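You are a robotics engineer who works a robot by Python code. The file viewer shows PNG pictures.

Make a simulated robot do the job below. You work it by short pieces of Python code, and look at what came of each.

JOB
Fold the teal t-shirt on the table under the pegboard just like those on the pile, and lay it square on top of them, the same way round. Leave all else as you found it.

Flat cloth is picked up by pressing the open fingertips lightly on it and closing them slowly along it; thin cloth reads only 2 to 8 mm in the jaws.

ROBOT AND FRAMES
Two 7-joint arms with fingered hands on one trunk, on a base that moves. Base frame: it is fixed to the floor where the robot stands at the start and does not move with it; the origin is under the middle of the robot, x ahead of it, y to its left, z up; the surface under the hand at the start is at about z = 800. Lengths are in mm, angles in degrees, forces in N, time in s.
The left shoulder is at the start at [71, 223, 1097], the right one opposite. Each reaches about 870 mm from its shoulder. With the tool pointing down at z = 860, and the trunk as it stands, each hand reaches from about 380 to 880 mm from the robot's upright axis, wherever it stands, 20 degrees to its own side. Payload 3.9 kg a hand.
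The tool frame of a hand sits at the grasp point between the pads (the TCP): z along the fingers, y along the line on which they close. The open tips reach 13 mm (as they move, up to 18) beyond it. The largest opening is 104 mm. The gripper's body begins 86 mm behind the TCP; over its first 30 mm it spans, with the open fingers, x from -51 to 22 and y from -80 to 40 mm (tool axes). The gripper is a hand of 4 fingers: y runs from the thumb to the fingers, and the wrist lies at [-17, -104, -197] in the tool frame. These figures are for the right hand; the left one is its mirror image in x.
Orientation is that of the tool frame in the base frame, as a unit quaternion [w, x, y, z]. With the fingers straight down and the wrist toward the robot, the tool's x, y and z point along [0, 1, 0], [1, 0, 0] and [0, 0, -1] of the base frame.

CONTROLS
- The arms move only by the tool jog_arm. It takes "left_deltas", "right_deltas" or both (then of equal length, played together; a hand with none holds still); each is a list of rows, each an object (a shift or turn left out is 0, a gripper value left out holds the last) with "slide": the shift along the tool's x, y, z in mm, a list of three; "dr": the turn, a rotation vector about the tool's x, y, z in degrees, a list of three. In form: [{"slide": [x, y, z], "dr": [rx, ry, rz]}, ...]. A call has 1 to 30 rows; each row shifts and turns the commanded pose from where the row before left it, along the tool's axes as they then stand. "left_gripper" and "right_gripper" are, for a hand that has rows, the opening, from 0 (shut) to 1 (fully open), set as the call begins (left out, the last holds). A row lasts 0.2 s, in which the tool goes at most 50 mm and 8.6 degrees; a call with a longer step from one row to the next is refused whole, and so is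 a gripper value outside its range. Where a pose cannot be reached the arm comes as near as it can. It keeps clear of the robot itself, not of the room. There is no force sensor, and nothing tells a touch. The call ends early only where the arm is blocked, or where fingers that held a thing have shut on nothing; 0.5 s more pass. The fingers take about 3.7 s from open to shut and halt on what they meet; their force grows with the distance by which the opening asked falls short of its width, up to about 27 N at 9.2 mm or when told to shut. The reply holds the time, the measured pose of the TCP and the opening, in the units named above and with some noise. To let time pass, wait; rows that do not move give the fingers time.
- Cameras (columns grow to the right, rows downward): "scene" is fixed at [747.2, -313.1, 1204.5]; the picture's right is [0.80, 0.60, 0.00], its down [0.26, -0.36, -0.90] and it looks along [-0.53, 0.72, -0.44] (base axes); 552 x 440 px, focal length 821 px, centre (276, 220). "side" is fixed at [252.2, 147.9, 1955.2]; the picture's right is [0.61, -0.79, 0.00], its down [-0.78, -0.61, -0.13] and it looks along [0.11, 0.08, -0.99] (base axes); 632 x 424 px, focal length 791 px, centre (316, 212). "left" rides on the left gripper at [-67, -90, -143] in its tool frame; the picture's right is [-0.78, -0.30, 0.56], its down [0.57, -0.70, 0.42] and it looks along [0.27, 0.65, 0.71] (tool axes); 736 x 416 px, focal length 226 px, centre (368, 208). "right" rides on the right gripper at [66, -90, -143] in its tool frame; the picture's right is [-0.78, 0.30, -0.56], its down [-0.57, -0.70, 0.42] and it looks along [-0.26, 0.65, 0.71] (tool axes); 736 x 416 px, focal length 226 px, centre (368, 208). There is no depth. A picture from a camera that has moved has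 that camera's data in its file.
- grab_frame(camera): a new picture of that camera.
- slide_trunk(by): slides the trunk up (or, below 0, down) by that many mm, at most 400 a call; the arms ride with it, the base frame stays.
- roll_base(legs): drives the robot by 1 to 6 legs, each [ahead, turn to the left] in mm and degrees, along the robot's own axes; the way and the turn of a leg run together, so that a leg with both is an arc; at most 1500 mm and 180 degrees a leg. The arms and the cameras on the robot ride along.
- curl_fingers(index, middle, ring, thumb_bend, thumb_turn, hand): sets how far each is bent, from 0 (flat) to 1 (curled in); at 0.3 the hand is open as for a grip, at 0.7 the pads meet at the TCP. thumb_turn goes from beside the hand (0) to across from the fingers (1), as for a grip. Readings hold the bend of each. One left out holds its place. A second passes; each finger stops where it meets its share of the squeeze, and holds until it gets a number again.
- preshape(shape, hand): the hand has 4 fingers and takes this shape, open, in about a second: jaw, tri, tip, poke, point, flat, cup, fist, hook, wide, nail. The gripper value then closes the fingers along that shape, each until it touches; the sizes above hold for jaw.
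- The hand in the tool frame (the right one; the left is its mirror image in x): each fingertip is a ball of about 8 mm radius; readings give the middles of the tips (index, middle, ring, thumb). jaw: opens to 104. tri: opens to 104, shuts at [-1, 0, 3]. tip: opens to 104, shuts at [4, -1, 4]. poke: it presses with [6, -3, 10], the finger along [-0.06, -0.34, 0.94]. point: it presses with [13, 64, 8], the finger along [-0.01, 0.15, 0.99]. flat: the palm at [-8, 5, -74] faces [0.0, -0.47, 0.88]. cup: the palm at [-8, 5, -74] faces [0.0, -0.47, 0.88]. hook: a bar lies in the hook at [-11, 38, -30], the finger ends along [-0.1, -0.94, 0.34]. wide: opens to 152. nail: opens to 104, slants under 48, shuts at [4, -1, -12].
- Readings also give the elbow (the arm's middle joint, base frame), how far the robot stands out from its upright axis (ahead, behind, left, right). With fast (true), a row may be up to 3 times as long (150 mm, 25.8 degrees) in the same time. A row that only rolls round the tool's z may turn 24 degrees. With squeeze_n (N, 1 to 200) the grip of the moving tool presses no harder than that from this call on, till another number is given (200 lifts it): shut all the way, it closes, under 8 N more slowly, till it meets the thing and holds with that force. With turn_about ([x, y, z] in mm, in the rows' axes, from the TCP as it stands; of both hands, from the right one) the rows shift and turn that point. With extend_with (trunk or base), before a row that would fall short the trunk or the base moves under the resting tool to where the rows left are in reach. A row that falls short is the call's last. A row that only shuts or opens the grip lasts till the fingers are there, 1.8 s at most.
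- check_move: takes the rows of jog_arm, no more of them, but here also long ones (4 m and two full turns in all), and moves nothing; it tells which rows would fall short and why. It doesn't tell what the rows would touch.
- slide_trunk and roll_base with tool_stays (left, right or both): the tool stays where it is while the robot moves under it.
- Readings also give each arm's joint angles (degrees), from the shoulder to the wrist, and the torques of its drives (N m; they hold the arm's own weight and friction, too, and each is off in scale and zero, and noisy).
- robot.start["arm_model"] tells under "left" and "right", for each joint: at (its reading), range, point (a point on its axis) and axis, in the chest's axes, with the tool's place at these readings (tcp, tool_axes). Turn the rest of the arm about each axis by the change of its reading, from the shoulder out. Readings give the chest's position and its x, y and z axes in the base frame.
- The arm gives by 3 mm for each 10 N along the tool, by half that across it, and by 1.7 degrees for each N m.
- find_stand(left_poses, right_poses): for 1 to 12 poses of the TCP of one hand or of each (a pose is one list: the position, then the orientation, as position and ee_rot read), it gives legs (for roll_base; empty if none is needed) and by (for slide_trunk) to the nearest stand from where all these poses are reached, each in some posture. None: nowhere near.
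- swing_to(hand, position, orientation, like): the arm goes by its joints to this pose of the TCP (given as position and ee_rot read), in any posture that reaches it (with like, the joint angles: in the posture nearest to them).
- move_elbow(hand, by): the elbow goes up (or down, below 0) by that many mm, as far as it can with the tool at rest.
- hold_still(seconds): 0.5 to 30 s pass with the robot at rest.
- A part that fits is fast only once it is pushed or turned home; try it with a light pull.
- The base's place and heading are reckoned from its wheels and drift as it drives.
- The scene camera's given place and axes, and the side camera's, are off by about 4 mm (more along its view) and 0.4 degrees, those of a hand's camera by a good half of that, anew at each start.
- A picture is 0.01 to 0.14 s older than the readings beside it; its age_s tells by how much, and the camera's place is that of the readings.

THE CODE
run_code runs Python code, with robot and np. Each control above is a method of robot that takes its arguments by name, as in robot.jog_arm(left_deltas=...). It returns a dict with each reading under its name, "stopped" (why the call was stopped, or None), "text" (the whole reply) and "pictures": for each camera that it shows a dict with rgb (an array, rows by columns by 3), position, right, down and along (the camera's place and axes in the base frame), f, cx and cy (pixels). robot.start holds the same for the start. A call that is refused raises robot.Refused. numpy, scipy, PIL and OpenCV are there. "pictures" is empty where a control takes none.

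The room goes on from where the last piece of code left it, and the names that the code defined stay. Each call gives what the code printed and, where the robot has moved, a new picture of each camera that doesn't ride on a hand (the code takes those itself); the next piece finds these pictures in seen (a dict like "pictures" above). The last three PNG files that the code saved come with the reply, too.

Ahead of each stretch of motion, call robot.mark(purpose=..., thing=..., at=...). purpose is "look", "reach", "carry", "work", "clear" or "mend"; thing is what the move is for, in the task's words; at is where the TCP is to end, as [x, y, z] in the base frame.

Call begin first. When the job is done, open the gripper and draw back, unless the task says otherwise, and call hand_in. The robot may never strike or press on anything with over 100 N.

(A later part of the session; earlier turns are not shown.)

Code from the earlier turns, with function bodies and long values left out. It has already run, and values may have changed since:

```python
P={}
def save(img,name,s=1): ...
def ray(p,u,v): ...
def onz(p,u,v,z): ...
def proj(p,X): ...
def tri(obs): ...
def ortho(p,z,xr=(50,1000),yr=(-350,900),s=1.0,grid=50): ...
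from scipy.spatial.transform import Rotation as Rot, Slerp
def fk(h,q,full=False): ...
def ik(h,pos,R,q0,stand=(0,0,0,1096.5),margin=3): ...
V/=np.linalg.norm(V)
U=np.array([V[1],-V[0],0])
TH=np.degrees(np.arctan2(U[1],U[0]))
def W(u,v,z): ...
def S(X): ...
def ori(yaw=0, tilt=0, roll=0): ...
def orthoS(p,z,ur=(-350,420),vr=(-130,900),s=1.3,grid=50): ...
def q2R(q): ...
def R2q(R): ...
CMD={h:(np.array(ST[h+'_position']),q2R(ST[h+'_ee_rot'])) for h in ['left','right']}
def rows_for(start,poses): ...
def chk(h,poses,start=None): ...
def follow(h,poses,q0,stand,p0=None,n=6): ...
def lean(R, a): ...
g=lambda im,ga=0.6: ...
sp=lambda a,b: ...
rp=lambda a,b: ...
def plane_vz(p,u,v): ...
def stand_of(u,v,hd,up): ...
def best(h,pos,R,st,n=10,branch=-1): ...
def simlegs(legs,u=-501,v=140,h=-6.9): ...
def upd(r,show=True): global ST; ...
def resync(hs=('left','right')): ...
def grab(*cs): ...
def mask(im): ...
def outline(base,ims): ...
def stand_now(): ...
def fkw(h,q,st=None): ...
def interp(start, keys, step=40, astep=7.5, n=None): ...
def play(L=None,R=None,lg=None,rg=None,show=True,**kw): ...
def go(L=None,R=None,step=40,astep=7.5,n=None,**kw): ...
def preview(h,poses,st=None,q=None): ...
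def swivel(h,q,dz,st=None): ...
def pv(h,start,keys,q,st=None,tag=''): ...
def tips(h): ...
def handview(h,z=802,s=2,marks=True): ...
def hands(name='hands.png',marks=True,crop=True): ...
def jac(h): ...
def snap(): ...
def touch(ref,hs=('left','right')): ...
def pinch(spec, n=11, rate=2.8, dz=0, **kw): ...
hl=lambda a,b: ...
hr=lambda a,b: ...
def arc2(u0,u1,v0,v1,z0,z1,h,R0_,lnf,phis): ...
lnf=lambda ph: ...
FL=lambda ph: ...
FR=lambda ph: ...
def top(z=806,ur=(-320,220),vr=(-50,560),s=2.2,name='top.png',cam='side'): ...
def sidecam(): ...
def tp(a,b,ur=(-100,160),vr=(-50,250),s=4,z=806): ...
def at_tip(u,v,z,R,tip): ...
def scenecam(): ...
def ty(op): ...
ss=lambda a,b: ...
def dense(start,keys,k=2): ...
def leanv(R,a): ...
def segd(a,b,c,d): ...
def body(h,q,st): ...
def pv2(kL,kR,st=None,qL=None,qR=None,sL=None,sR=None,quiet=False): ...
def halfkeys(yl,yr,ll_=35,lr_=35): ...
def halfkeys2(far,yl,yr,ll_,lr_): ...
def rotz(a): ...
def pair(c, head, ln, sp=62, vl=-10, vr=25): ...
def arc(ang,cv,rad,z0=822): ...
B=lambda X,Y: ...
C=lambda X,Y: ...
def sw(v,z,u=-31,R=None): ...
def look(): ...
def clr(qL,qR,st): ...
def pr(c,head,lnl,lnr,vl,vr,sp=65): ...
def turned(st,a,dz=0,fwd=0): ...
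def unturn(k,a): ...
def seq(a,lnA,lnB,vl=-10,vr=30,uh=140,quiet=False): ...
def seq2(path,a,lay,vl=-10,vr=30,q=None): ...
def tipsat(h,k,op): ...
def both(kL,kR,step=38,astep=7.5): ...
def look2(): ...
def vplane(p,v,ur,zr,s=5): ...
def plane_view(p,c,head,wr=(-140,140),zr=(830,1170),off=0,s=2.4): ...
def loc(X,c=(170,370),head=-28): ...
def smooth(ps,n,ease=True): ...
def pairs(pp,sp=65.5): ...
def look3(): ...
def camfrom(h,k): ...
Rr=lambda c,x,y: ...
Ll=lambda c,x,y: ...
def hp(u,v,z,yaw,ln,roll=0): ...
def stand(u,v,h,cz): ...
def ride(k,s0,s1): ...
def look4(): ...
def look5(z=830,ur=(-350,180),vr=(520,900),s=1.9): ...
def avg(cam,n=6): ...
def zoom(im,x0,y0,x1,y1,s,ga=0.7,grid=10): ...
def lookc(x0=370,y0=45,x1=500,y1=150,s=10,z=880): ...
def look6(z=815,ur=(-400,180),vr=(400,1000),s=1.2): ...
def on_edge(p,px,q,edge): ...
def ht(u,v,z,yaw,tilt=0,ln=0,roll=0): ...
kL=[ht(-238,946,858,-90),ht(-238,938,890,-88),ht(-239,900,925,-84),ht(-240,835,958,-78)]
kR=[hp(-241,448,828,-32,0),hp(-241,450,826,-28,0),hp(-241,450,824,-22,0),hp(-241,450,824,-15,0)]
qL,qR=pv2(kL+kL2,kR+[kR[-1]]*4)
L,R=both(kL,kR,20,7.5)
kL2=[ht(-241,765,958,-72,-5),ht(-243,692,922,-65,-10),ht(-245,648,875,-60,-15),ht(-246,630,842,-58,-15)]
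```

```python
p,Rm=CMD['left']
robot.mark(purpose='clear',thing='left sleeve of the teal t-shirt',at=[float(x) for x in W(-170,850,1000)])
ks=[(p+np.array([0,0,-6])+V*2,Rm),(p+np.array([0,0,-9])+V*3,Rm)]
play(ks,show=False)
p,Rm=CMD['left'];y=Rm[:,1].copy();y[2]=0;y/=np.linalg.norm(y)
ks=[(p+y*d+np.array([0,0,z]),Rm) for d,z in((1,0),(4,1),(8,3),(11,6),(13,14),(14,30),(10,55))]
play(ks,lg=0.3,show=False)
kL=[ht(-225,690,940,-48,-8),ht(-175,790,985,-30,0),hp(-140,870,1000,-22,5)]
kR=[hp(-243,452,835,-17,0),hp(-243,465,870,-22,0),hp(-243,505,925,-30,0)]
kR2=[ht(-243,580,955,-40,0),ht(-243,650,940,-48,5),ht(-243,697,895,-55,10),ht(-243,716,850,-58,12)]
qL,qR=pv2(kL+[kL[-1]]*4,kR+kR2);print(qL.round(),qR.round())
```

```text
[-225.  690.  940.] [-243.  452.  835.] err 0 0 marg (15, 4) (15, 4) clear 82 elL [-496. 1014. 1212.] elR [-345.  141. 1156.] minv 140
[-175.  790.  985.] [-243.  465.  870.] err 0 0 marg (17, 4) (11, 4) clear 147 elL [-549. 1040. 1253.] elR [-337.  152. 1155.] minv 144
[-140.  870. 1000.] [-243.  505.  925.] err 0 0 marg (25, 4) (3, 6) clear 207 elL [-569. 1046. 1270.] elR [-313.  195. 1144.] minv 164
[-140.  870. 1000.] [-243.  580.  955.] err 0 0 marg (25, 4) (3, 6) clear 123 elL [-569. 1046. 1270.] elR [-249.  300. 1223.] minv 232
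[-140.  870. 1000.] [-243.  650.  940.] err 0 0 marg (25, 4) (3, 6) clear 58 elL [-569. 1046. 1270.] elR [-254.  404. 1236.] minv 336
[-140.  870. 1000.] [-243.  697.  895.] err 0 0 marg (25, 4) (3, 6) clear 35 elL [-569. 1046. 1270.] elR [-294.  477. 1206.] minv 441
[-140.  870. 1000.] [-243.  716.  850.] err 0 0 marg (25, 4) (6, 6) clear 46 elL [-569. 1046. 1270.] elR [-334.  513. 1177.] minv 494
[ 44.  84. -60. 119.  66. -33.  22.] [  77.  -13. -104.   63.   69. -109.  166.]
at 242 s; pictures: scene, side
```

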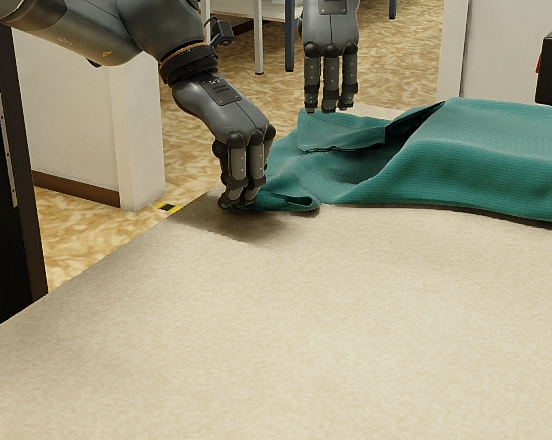

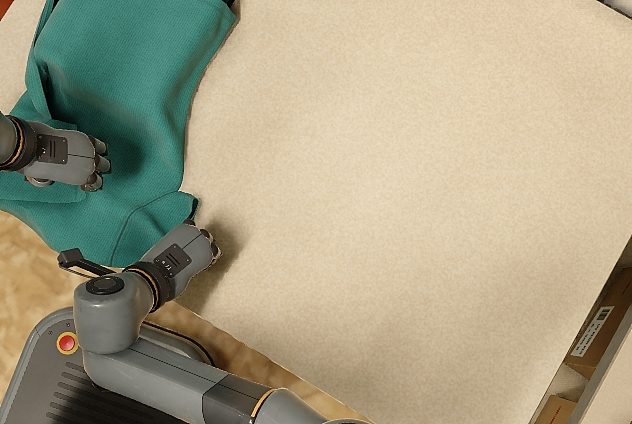

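```python
kL=[ht(-215,700,945,-45,-8),ht(-160,800,990,-28,0),hp(-105,885,1010,-15,5)]
for yaws,tl,ln in [((-15,-16,-18,-22,-26,-30,-32),(0,0,0,0,0,0,0),0),((-15,-16,-18,-22,-26,-30,-32),(0,0,0,0,0,0,0),-6),((-15,-16,-18,-25,-32,-38,-42),(0,0,0,0,0,0,0),0)]:
    pts=[(-243,452,835),(-243,465,870),(-243,505,925),(-243,580,955),(-243,650,940),(-243,697,895),(-243,716,850)]
    kR=[ht(*p,y,t,ln) for p,y,t in zip(pts,yaws,tl)]
    qL,qR=pv2(kL+[kL[-1]]*4,kR);print(qL.round(),qR.round())
```

```text
[-215.  700.  945.] [-243.  452.  835.] err 0 0 marg (16, 4) (15, 4) clear 88 elL [-497. 1016. 1215.] elR [-346.  139. 1159.] minv 139
[-160.  800.  990.] [-243.  465.  870.] err 0 0 marg (20, 4) (10, 4) clear 168 elL [-543. 1039. 1252.] elR [-338.  144. 1166.] minv 140
[-105.  885. 1010.] [-243.  505.  925.] err 0 0 marg (31, 4) (7, 4) clear 226 elL [-548. 1040. 1257.] elR [-314.  176. 1163.] minv 153
[-105.  885. 1010.] [-243.  580.  955.] err 0 0 marg (31, 4) (3, 6) clear 156 elL [-548. 1040. 1257.] elR [-273.  261. 1169.] minv 203
[-105.  885. 1010.] [-243.  650.  940.] err 0 0 marg (31, 4) (3, 6) clear 98 elL [-548. 1040. 1257.] elR [-264.  341. 1170.] minv 289
[-105.  885. 1010.] [-243.  697.  895.] err 0 0 marg (31, 4) (6, 6) clear 92 elL [-548. 1040. 1257.] elR [-282.  394. 1150.] minv 367
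[-105.  885. 1010.] [-243.  716.  850.] err 0 0 marg (31, 4) (11, 6) clear 100 elL [-548. 1040. 1257.] elR [-300.  420. 1134.] minv 406
[ 47.  80. -59. 113.  62. -38.  29.] [  63.    5.  -94.   87.   39. -104.  144.]
[-215.  700.  945.] [-243.  452.  835.] err 0 0 marg (16, 4) (14, 4) clear 85 elL [-497. 1016. 1215.] elR [-342.  138. 1168.] minv 138
[-160.  800.  990.] [-243.  465.  870.] err 0 0 marg (20, 4) (10, 4) clear 159 elL [-543. 1039. 1252.] elR [-333.  143. 1176.] minv 139
[-105.  885. 1010.] [-243.  505.  925.] err 0 0 marg (31, 4) (7, 4) clear 221 elL [-548. 1040. 1257.] elR [-308.  175. 1176.] minv 152
[-105.  885. 1010.] [-243.  580.  955.] err 0 0 marg (31, 4) (3, 6) clear 149 elL [-548. 1040. 1257.] elR [-279.  256. 1158.] minv 201
[-105.  885. 1010.] [-243.  650.  940.] err 0 0 marg (31, 4) (3, 6) clear 88 elL [-548. 1040. 1257.] elR [-270.  334. 1156.] minv 282
[-105.  885. 1010.] [-243.  697.  895.] err 0 0 marg (31, 4) (6, 6) clear 82 elL [-548. 1040. 1257.] elR [-286.  388. 1140.] minv 360
[-105.  885. 1010.] [-243.  716.  850.] err 0 0 marg (31, 4) (11, 6) clear 82 elL [-548. 1040. 1257.] elR [-302.  414. 1127.] minv 400
[ 47.  80. -59. 113.  62. -38.  29.] [  61.    6.  -89.   86.   40. -103.  138.]
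[-215.  700.  945.] [-243.  452.  835.] err 0 0 marg (16, 4) (15, 4) clear 88 elL [-497. 1016. 1215.] elR [-346.  139. 1159.] minv 139
[-160.  800.  990.] [-243.  465.  870.] err 0 0 marg (20, 4) (10, 4) clear 168 elL [-543. 1039. 1252.] elR [-338.  144. 1166.] minv 140
[-105.  885. 1010.] [-243.  505.  925.] err 0 0 marg (31, 4) (7, 4) clear 226 elL [-548. 1040. 1257.] elR [-314.  176. 1163.] minv 153
[-105.  885. 1010.] [-243.  580.  955.] err 0 0 marg (31, 4) (3, 6) clear 152 elL [-548. 1040. 1257.] elR [-266.  269. 1182.] minv 204
[-105.  885. 1010.] [-243.  650.  940.] err 0 0 marg (31, 4) (3, 6) clear 89 elL [-548. 1040. 1257.] elR [-258.  353. 1188.] minv 298
[-105.  885. 1010.] [-243.  697.  895.] err 0 0 marg (31, 4) (5, 6) clear 83 elL [-548. 1040. 1257.] elR [-279.  409. 1164.] minv 381
[-105.  885. 1010.] [-243.  716.  850.] err 0 0 marg (31, 4) (9, 6) clear 86 elL [-548. 1040. 1257.] elR [-301.  438. 1145.] minv 423
[ 47.  80. -59. 113.  62. -38.  29.] [  66.    3.  -94.   83.   47. -105.  152.]
at 242 s; pictures: none, as the robot has not moved
```

```python
def hs(u,v,z,yaw,ln=0,sv=0):
    # sv>0: the hand's body leans toward +v (left)
    R=Rot.from_rotvec(-U*np.radians(sv)).as_matrix()@lean(ori(yaw),ln)
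    return (W(u,v,z),R)
print('body dir v',(-hs(0,0,0,0,0,15)[1][:,2])@V)
svs=(-3,-8,-14,-16,-12,-5,0);yaws=(-15,-16,-18,-22,-26,-30,-32)
kR=[hs(*p,y,0,s) for p,y,s in zip(pts,yaws,svs)]
qL,qR=pv2(kL+[kL[-1]]*4,kR);print(qL.round(),qR.round())
```

```text
body dir v 0.25881904510252063
[-215.  700.  945.] [-243.  452.  835.] err 0 0 marg (16, 4) (14, 4) clear 90 elL [-497. 1016. 1215.] elR [-351.  131. 1164.] minv 131
[-160.  800.  990.] [-243.  465.  870.] err 0 0 marg (20, 4) (8, 4) clear 177 elL [-543. 1039. 1252.] elR [-354.  121. 1179.] minv 121
[-105.  885. 1010.] [-243.  505.  925.] err 0 0 marg (31, 4) (3, 4) clear 245 elL [-548. 1040. 1257.] elR [-348.  129. 1173.] minv 123
[-105.  885. 1010.] [-243.  580.  955.] err 0 0 marg (31, 4) (8, 4) clear 192 elL [-548. 1040. 1257.] elR [-310.  201. 1142.] minv 151
[-105.  885. 1010.] [-243.  650.  940.] err 0 0 marg (31, 4) (7, 6) clear 117 elL [-548. 1040. 1257.] elR [-293.  294. 1120.] minv 232
[-105.  885. 1010.] [-243.  697.  895.] err 0 0 marg (31, 4) (5, 6) clear 94 elL [-548. 1040. 1257.] elR [-302.  370. 1109.] minv 332
[-105.  885. 1010.] [-243.  716.  850.] err 0 0 marg (31, 4) (7, 6) clear 104 elL [-548. 1040. 1257.] elR [-320.  412. 1103.] minv 390
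[ 47.  80. -59. 113.  62. -38.  29.] [  55.    4.  -88.   85.   29. -107.  137.]
at 242 s; pictures: none, as the robot has not moved
```

```python
pts=[(-243,452,835),(-243,465,868),(-243,505,920),(-243,580,950),(-243,648,935),(-243,694,892),(-243,714,850)]
svs=(-1,-3,-5,-8,-6,-2,0);yaws=(-14,-13,-13,-15,-22,-28,-32)
kR=[hs(*p,y,0,s) for p,y,s in zip(pts,yaws,svs)]
Rr=interp(CMD['right'],kR,21,7.5);n=len(Rr)
Ll=interp(CMD['left'],kL,n=14);Ll=Ll+[Ll[-1]]*(n-len(Ll))
c=robot.check_move(left_deltas=rows_for(CMD['left'],Ll),right_deltas=rows_for(CMD['right'],Rr));print(n,c['text'][:600])
```

```text
18 every row is in reach
left fingertips at the last pose, as now bent (base frame): [[326.0, 774.0, 1009.0], [329.0, 794.0, 1009.0], [332.0, 815.0, 1013.0], [280.0, 790.0, 1006.0]]
right fingertips at the last pose, as now bent (base frame): [[193.0, 606.0, 846.0], [185.0, 590.0, 845.0], [176.0, 575.0, 850.0], [177.0, 605.0, 846.0]]
at 242 s; pictures: scene, side
```

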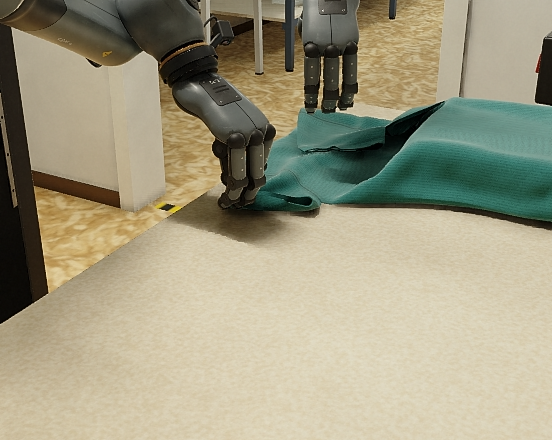

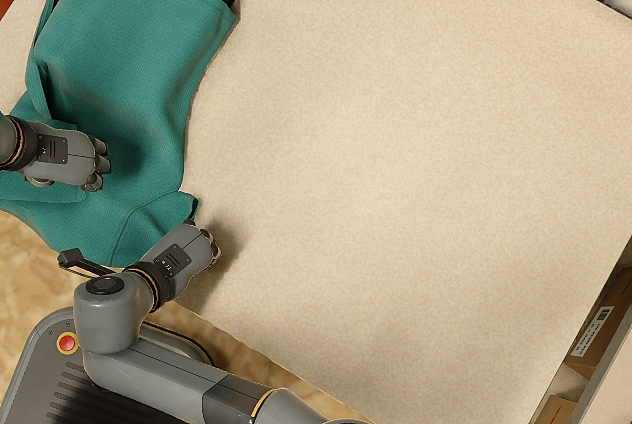

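```python
robot.mark(purpose='work',thing='right side of the teal t-shirt',at=[float(x) for x in kR[-1][0]])
play(Ll,Rr)
def look7(z=820,ur=(-380,170),vr=(520,900),s=1.85):
    grab('scene','left','right','side')
    save(g(P['scene']['rgb'][20:260,232:552],0.6),'a.png',4)
    save(g(np.vstack([handview('left',marks=False),handview('right',marks=False)]),0.8),'h.png')
    lc=dict(P['left']);lc['position']=np.array(lc['position'])+V*12
    save(np.hstack([g(orthoS(p,z,ur,vr,s,20),0.7) for p in (lc,sidecam())]),'o.png')
look7()
```

```text
t 245.9 stopped None
left uvz [-105.2  884.4 1010.4] open 31.1 q [45.2, 79.4, -57.6, 112.9, 62.2, -38.1, 28.4] elbow [-549. 1041. 1255.]
right uvz [-243.3  714.1  849.6] open 0.0 q [55.6, 4.7, -88.7, 86.0, 29.7, -107.0, 138.4] elbow [-317.  411. 1105.]
at 246 s; pictures: scene, side, a.png, h.png, o.png
```

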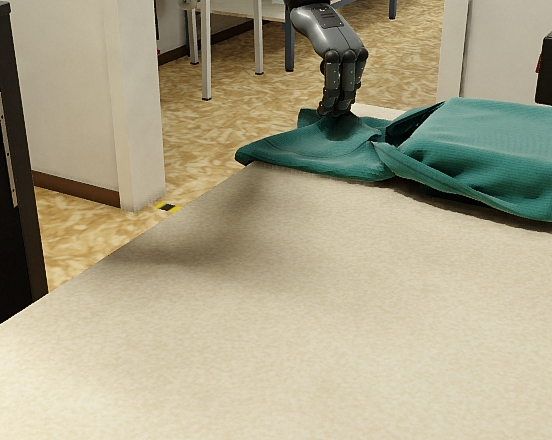

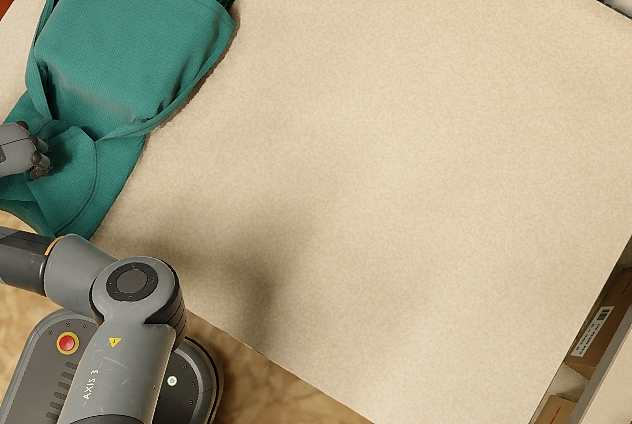

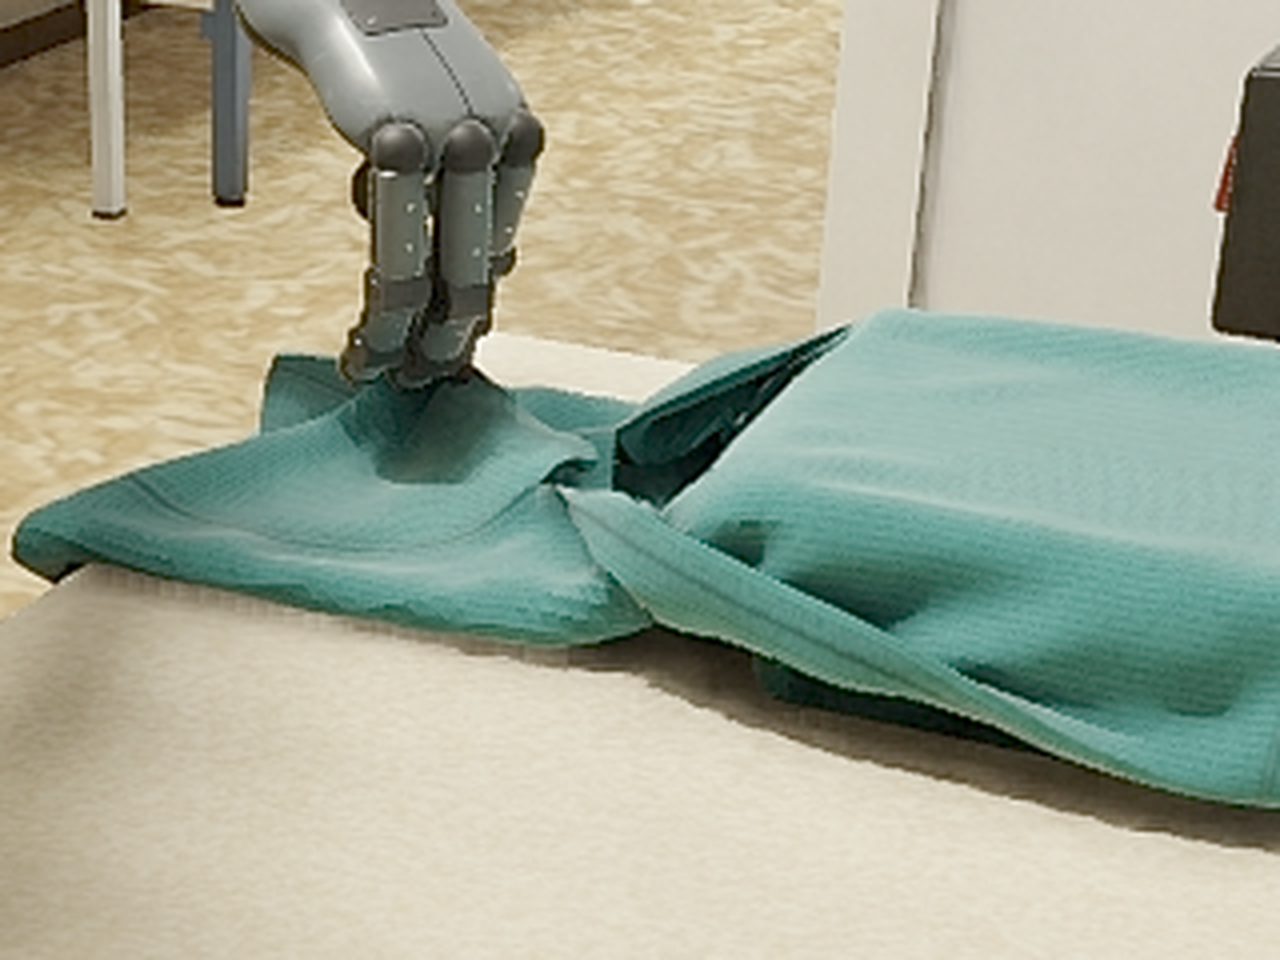

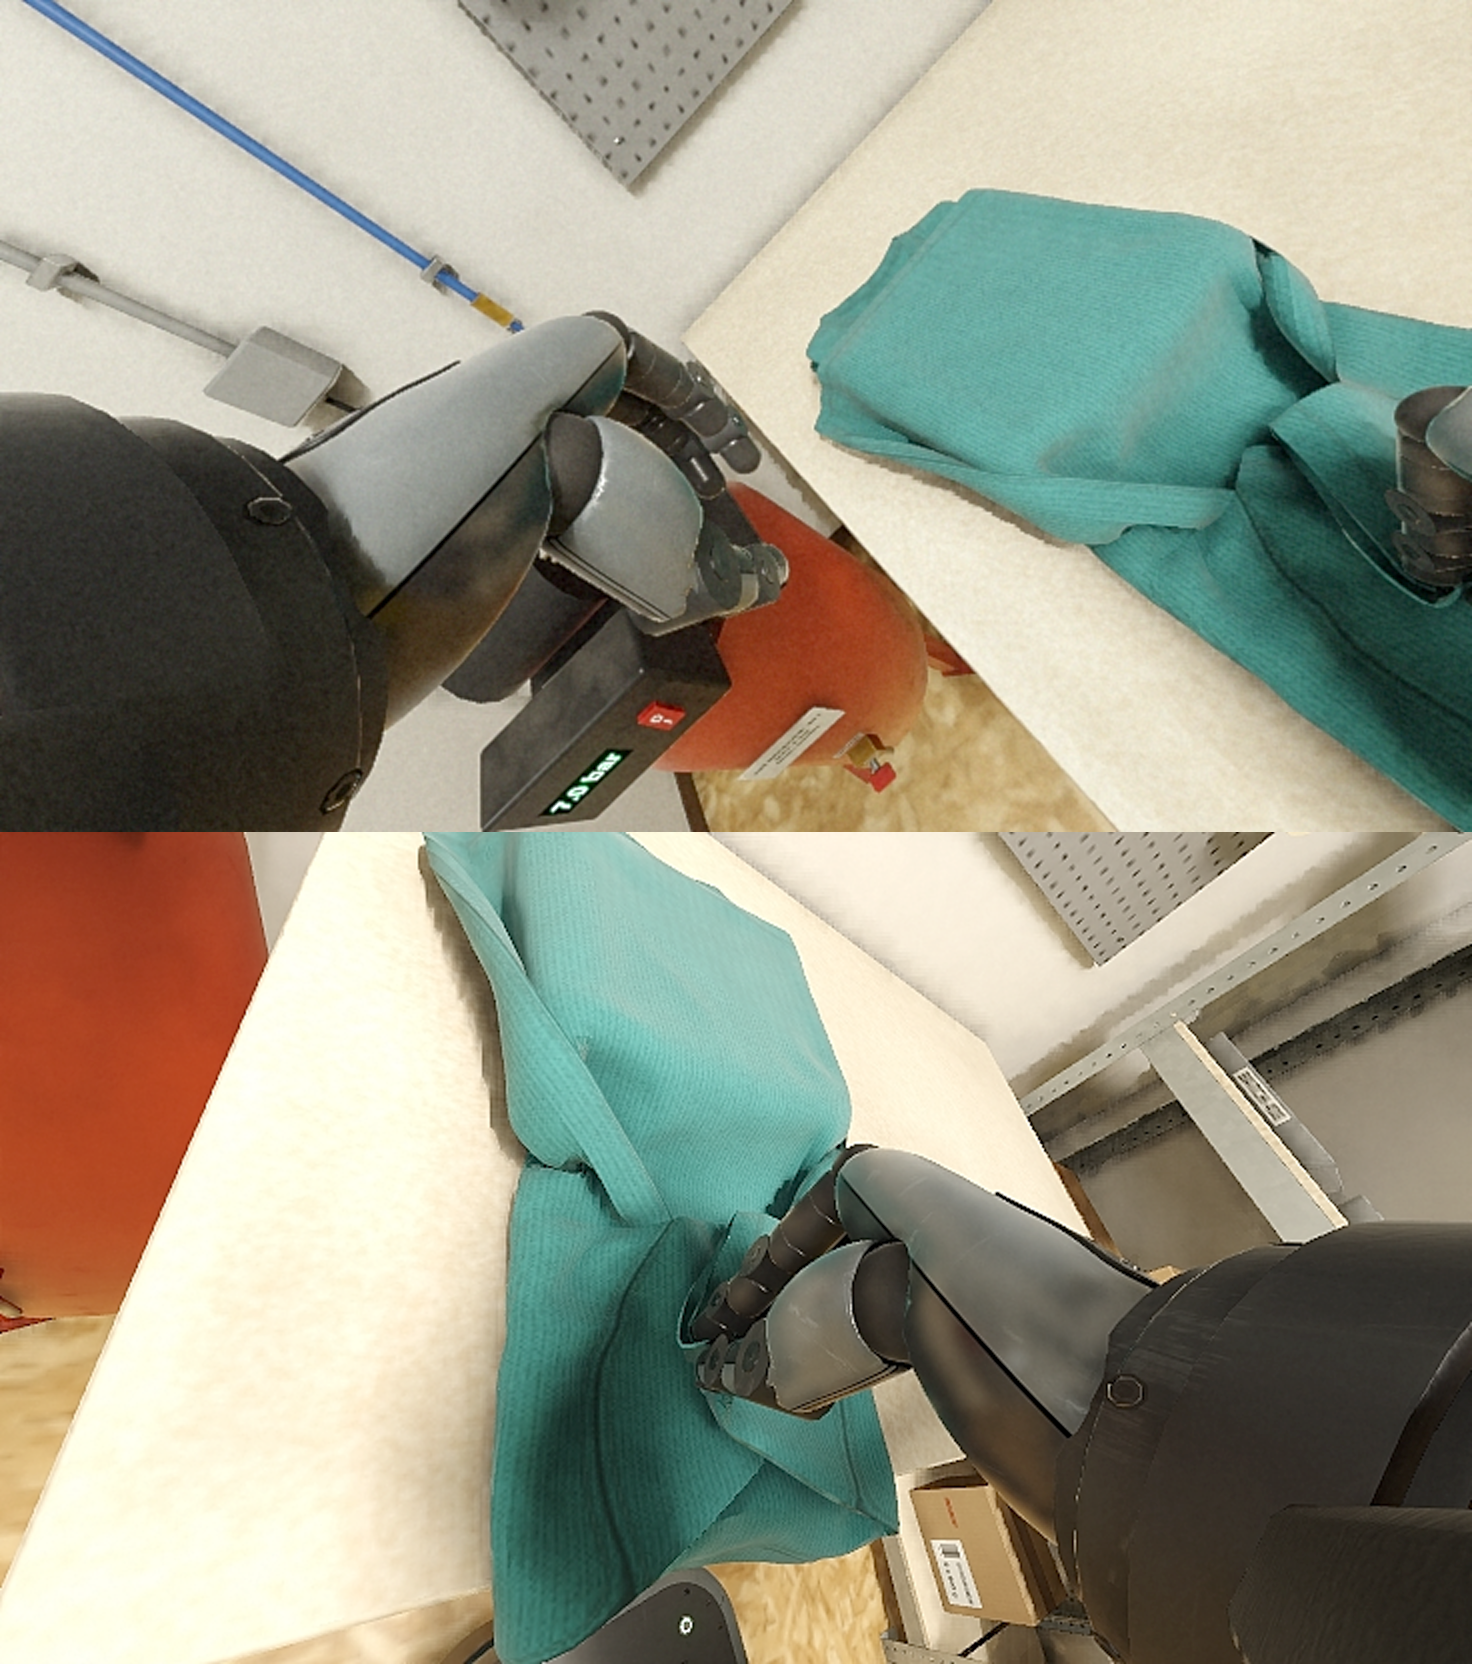

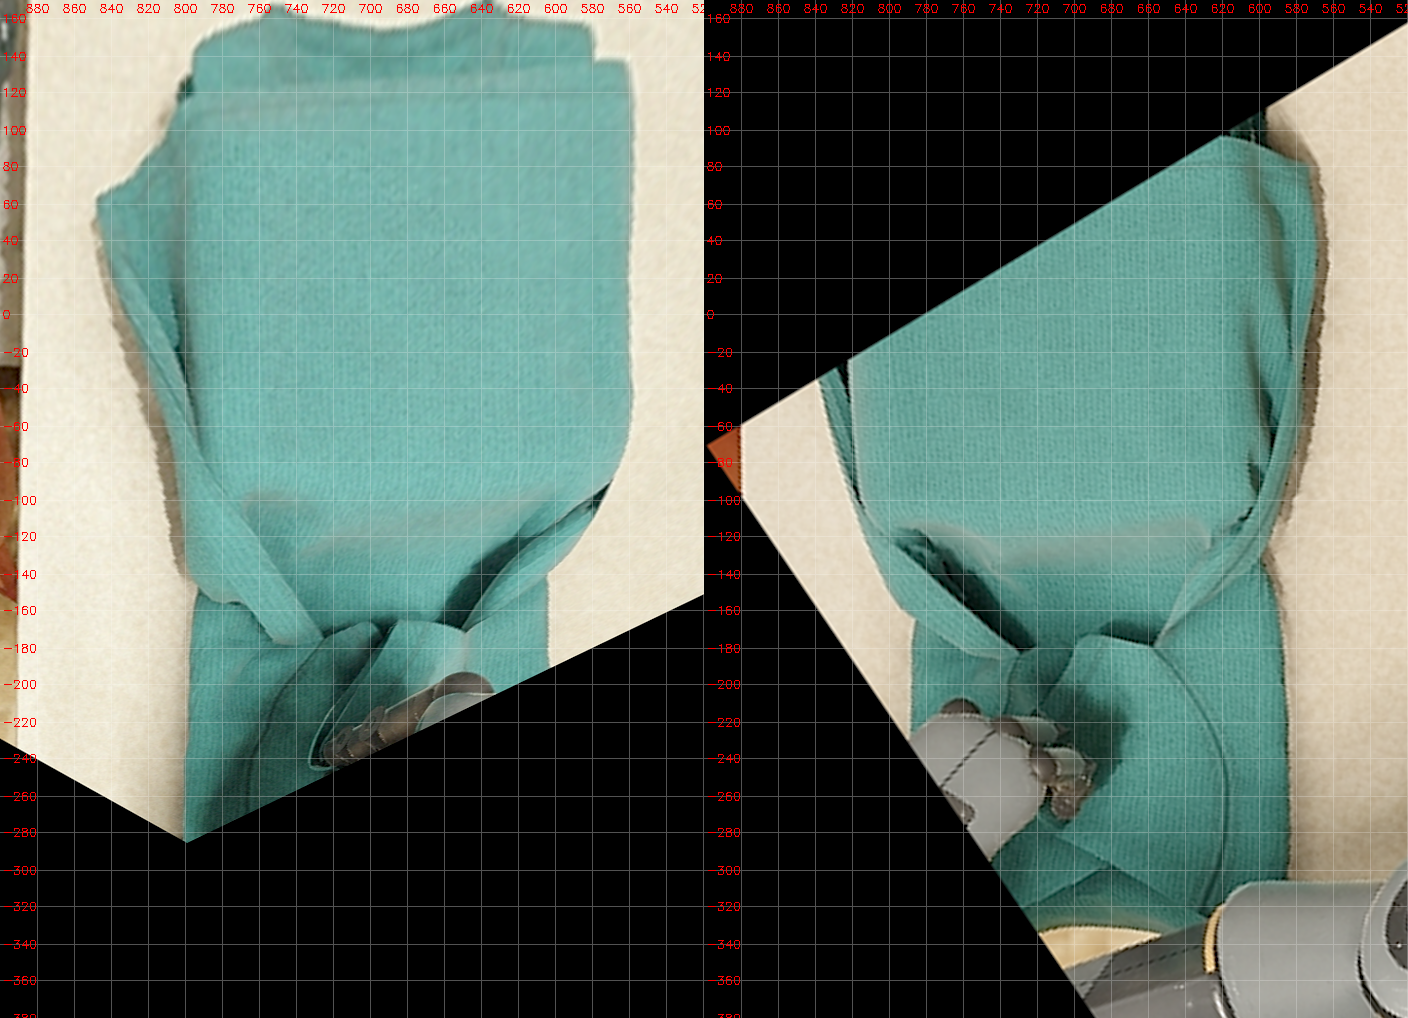

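```python
rc=P['right']
for px in [(260,175),(254,215),(250,280),(247,350),(248,410),(448,350),(443,310)]:
    print(px,[S(onz(rc,*px,z)).round().tolist() for z in (808,818)])
print('table edge',[S(onz(rc,*px,800)).round().tolist() for px in [(59,240),(157,0),(23,385),(240,380)]])
lc=P['left']
print('table edge L',[S(onz(lc,*px,800)).round().tolist() for px in [(560,412),(440,290)]])
print('left edge L',[S(onz(lc,*px,812)).round().tolist() for px in [(550,275),(640,350),(720,410)]], 'right edge L',[S(onz(lc,*px,818)).round().tolist() for px in [(665,150),(730,163)]])
```

```text
(260, 175) [[-159.0, 786.0, 808.0], [-166.0, 787.0, 818.0]]
(254, 215) [[-199.0, 789.0, 808.0], [-204.0, 790.0, 818.0]]
(250, 280) [[-251.0, 789.0, 808.0], [-252.0, 791.0, 818.0]]
(247, 350) [[-294.0, 789.0, 808.0], [-294.0, 791.0, 818.0]]
(248, 410) [[-325.0, 787.0, 808.0], [-323.0, 789.0, 818.0]]
(448, 350) [[-334.0, 600.0, 808.0], [-332.0, 611.0, 818.0]]
(443, 310) [[-297.0, 590.0, 808.0], [-296.0, 603.0, 818.0]]
table edge [[-221.0, 886.0, 800.0], [36.0, 887.0, 800.0], [-289.0, 879.0, 800.0], [-311.0, 791.0, 800.0]]
table edge L [[-233.0, 878.0, 800.0], [-72.0, 887.0, 800.0]]
left edge L [[-153.0, 777.0, 812.0], [-237.0, 787.0, 812.0], [-282.0, 789.0, 812.0]] right edge L [[-143.0, 590.0, 818.0], [-188.0, 589.0, 818.0]]
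at 246 s; pictures: none, as the robot has not moved
```

```python
robot.mark(purpose='work',thing='right side of the teal t-shirt',at=[float(x) for x in W(-242,734,838)])
play(None,[hs(-243,724,845,-33),hs(-242,732,840,-34),hs(-242,734,836,-34)],show=False)
robot.mark(purpose='clear',thing='right sleeve of the teal t-shirt',at=[float(x) for x in W(-215,700,950)])
p,Rm=CMD['right']
ks=[(p+V*d+np.array([0,0,z]),Rm) for d,z in((0,0),(1,1),(2,3),(3,7),(4,14),(4,30),(2,55))]
play(None,ks,rg=0.3,show=False)
kR=[hs(-225,690,935,-15),hs(-170,600,985,10,5)]
_=pv2([CMD['left']]*2,kR)
play(None,interp(CMD['right'],kR,36,7.5))
def look7(z=820,ur=(-380,170),vr=(520,900),s=1.85,cam='left'):
    grab('scene','left','right','side')
    save(g(P['scene']['rgb'][20:260,232:552],0.6),'a.png',4)
    save(g(np.vstack([handview('left',marks=False),handview('right',marks=False)]),0.8),'h.png')
    save(np.hstack([g(orthoS(p,z,ur,vr,s,20),0.7) for p in (P[cam],sidecam())]),'o.png')
look7()
```

```text
[-105.  885. 1010.] [-225.  690.  935.] err 0 0 marg (31, 4) (8, 6) clear 77 elL [-548. 1040. 1255.] elR [-273.  356. 1152.] minv 356
[-105.  885. 1010.] [-170.  600.  985.] err 0 0 marg (31, 4) (16, 4) clear 96 elL [-548. 1040. 1255.] elR [-269.  219. 1219.] minv 219
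t 251.7 stopped None
left uvz [-105.3  885.7 1009.7] open 31.1 q [45.2, 79.4, -57.6, 112.9, 62.2, -38.1, 28.4] elbow [-549. 1041. 1255.]
right uvz [-170.7  600.9  984.7] open 30.8 q [71.5, 50.9, -92.7, 128.5, 26.3, -81.7, 106.0] elbow [-262.  224. 1247.]
at 252 s; pictures: scene, side, a.png, h.png, o.png
```

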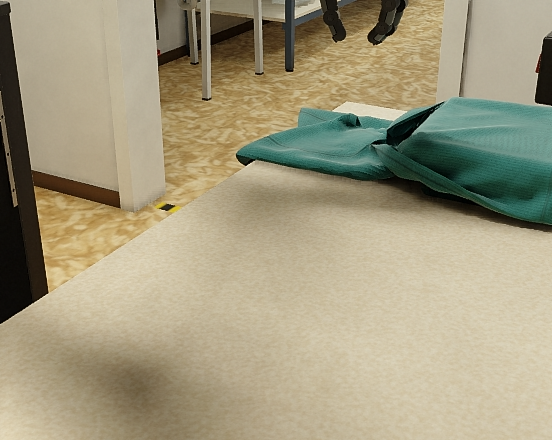

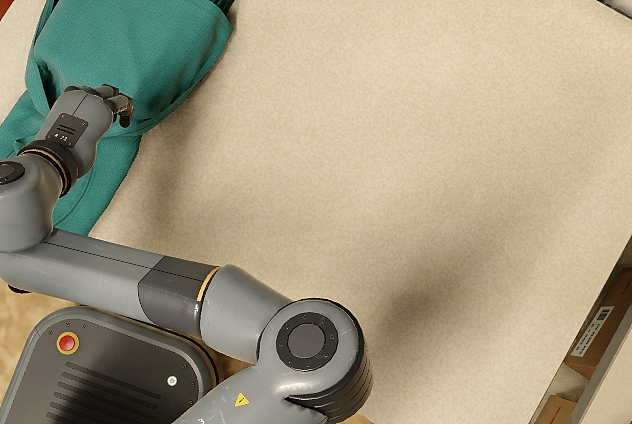

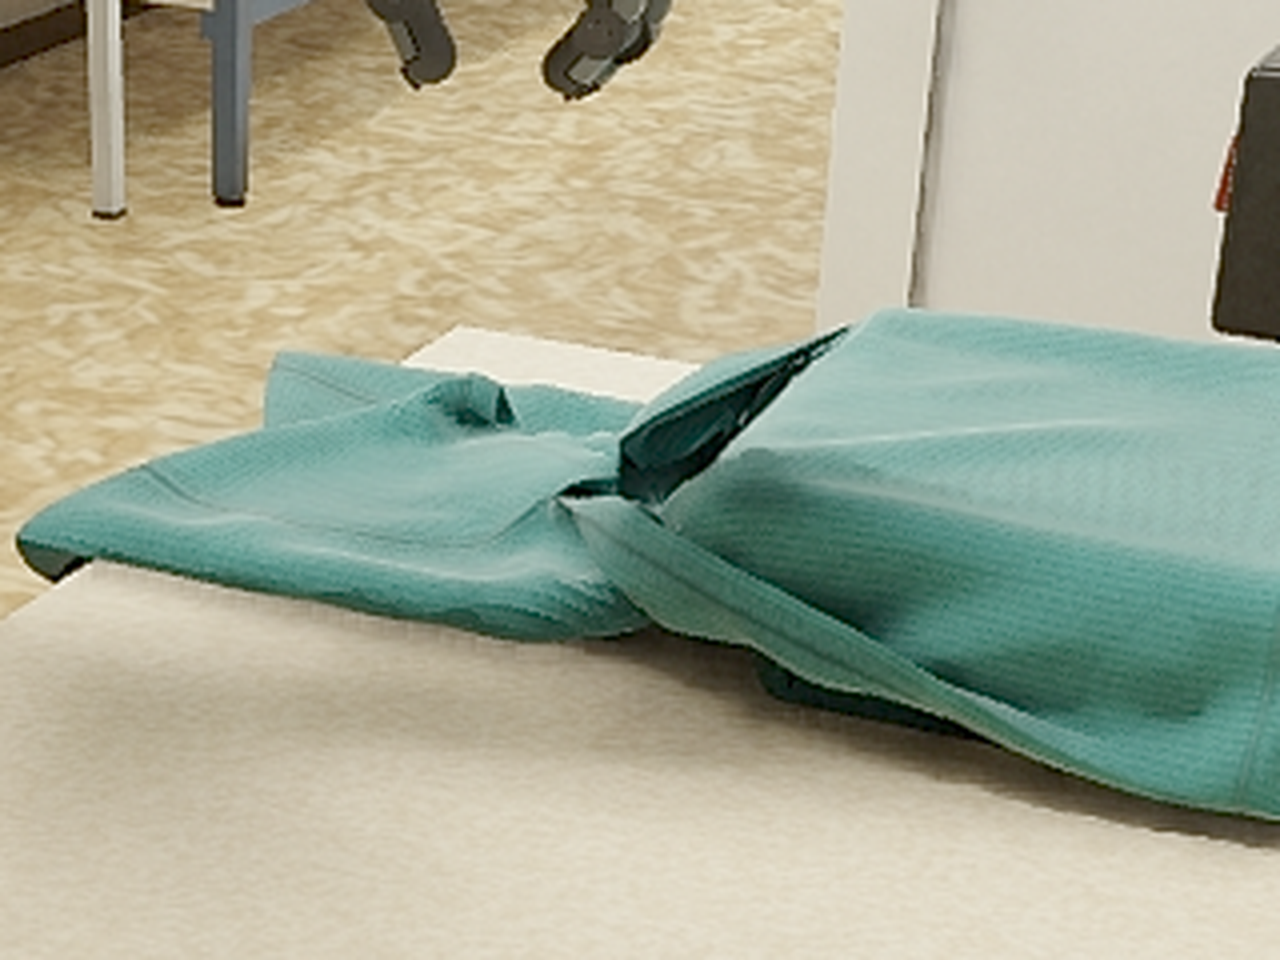

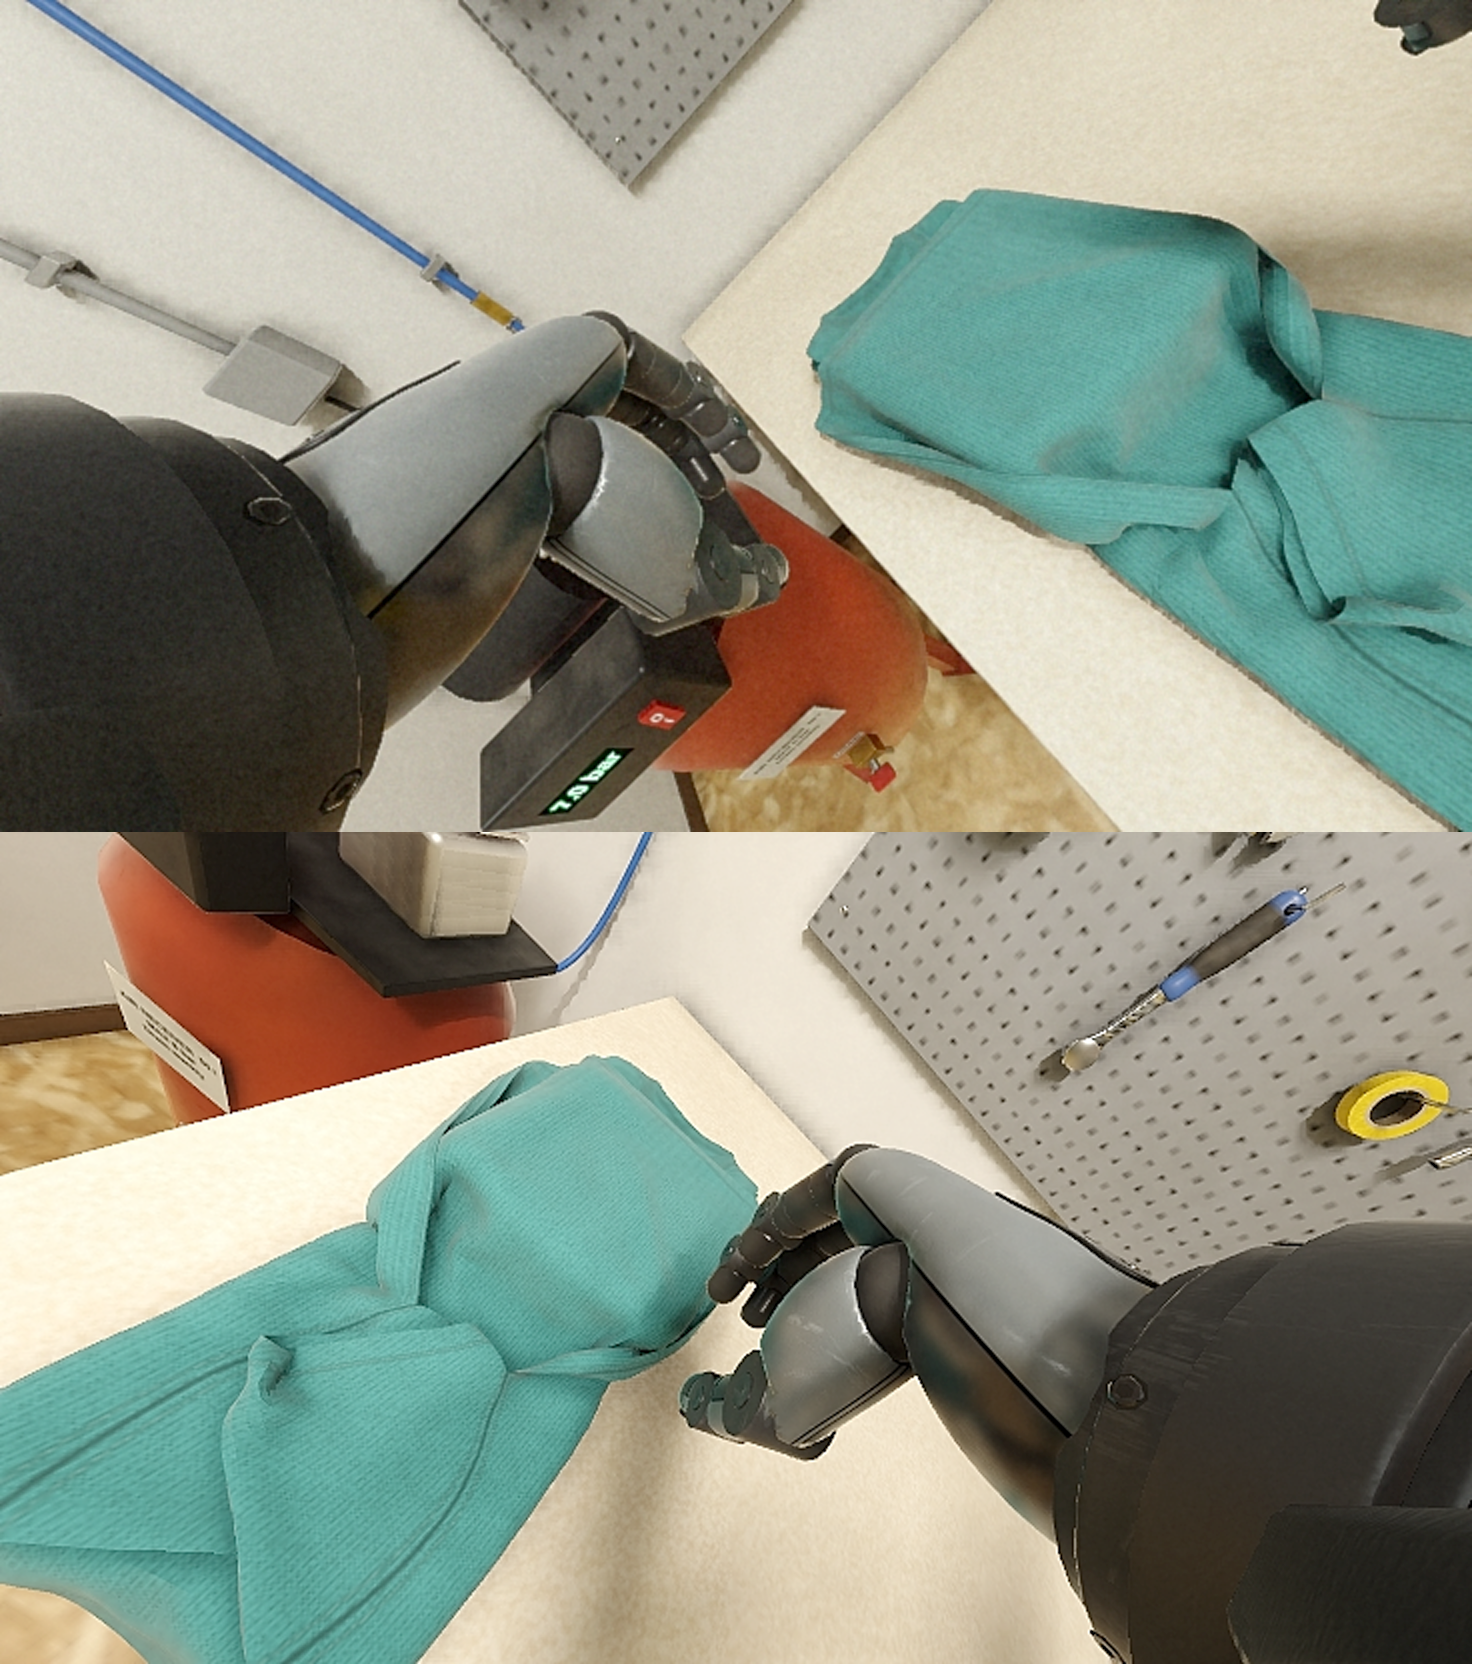

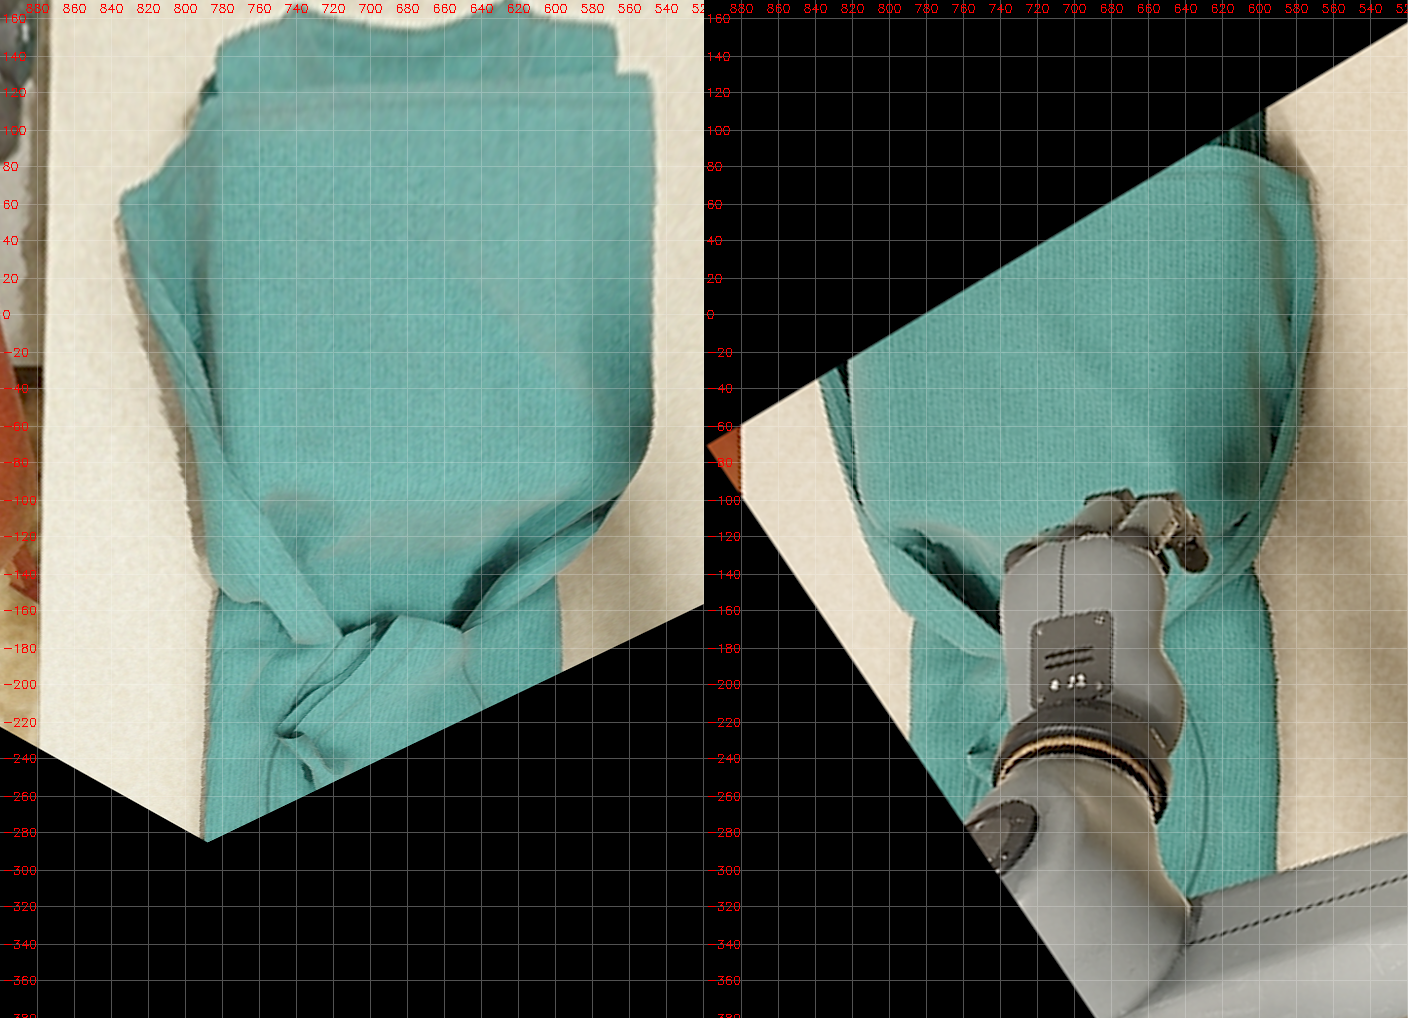

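```python
A={c:avg(c,4) for c in ('scene','side','left','right')}
save(zoom(A['left'],385,80,545,260,7),'a.png')
save(zoom(A['right'],200,95,390,200,7),'b.png')
save(zoom(A['side'],170,0,260,70,12,0.6),'c.png')
st=stand_now();print(S([st[0],st[1],0]).round(),st[2]-TH,st[3])
def fwd(d,dz=0):
    s=stand_now();a=np.radians(s[2]);return (s[0]+d*np.cos(a),s[1]+d*np.sin(a),s[2],s[3]+dz)
for d,dz in [(90,0),(140,0),(140,-50)]:
    s1=fwd(d,dz);print('stand',d,dz,S([s1[0],s1[1],0]).round())
    kL=[hs(60,850,900,0,0),hs(60,830,812,0,0),hs(80,885,880,0,5),hs(125,880,880,0,10),hs(125,800,950,-10,10),hs(125,720,890,-15,10)]
    kR=[hs(65,560,900,0,0),hs(65,575,812,0,0),hs(80,535,880,0,5),hs(125,530,880,0,10),hs(125,530,880,0,10),hs(125,530,880,0,10)]
    pv2(kL,kR,s1)
```

```text
[-660.  528.    0.] 10.989655267006434 1272.1
stand 90 0 [-572.  545.    0.]
[ 60. 850. 900.] [ 65. 560. 900.] err 0 0 marg (56, 4) (45, 4) clear 118 elL [-367.  989. 1164.] elR [-177.  247. 1223.] minv 234
[ 60. 830. 812.] [ 65. 575. 812.] err 0 0 marg (62, 2) (50, 3) clear 83 elL [-359.  952. 1121.] elR [-182.  284. 1172.] minv 258
[ 80. 885. 880.] [ 80. 535. 880.] err 0 0 marg (64, 4) (48, 4) clear 115 elL [-370.  986. 1154.] elR [-185.  234. 1211.] minv 234
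[125. 880. 880.] [125. 530. 880.] err 0 0 marg (64, 2) (52, 3) clear 178 elL [-346.  957. 1144.] elR [-182.  246. 1203.] minv 240
[125. 800. 950.] [125. 530. 880.] err 0 0 marg (63, 4) (52, 3) clear 129 elL [-331.  962. 1174.] elR [-182.  246. 1203.] minv 246
[125. 720. 890.] [125. 530. 880.] err 0 0 marg (54, 2) (52, 3) clear 45 elL [-313.  912. 1139.] elR [-182.  246. 1203.] minv 246
stand 140 0 [-523.  554.    0.]
[ 60. 850. 900.] [ 65. 560. 900.] err 0 0 marg (44, 4) (35, 4) clear 118 elL [-353. 1020. 1162.] elR [-137.  232. 1225.] minv 232
[ 60. 830. 812.] [ 65. 575. 812.] err 0 0 marg (56, 4) (49, 3) clear 83 elL [-346.  987. 1116.] elR [-140.  267. 1174.] minv 243
[ 80. 885. 880.] [ 80. 535. 880.] err 0 0 marg (51, 4) (37, 4) clear 115 elL [-360. 1019. 1153.] elR [-147.  220. 1214.] minv 220
[125. 880. 880.] [125. 530. 880.] err 0 0 marg (61, 4) (45, 4) clear 178 elL [-337.  997. 1138.] elR [-143.  229. 1209.] minv 224
[125. 800. 950.] [125. 530. 880.] err 0 0 marg (49, 4) (45, 4) clear 129 elL [-315.  998. 1167.] elR [-143.  229. 1209.] minv 229
[125. 720. 890.] [125. 530. 880.] err 0 0 marg (58, 4) (45, 4) clear 45 elL [-293.  950. 1128.] elR [-143.  229. 1209.] minv 229
stand 140 -50 [-523.  554.    0.]
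[ 60. 850. 900.] [ 65. 560. 900.] err 0 0 marg (38, 4) (29, 4) clear 118 elL [-352. 1031. 1139.] elR [-138.  223. 1199.] minv 223
[ 60. 830. 812.] [ 65. 575. 812.] err 0 0 marg (48, 4) (41, 4) clear 83 elL [-345. 1005. 1092.] elR [-135.  253. 1150.] minv 232
[ 80. 885. 880.] [ 80. 535. 880.] err 0 0 marg (44, 4) (30, 4) clear 115 elL [-360. 1032. 1130.] elR [-147.  208. 1189.] minv 208
[125. 880. 880.] [125. 530. 880.] err 0 0 marg (54, 4) (38, 4) clear 178 elL [-337. 1012. 1114.] elR [-144.  216. 1184.] minv 212
[125. 800. 950.] [125. 530. 880.] err 0 0 marg (45, 4) (38, 4) clear 129 elL [-312. 1008. 1143.] elR [-144.  216. 1184.] minv 216
[125. 720. 890.] [125. 530. 880.] err 0 0 marg (51, 4) (38, 4) clear 45 elL [-288.  965. 1103.] elR [-144.  216. 1184.] minv 216
at 252 s; pictures: a.png, b.png, c.png
```

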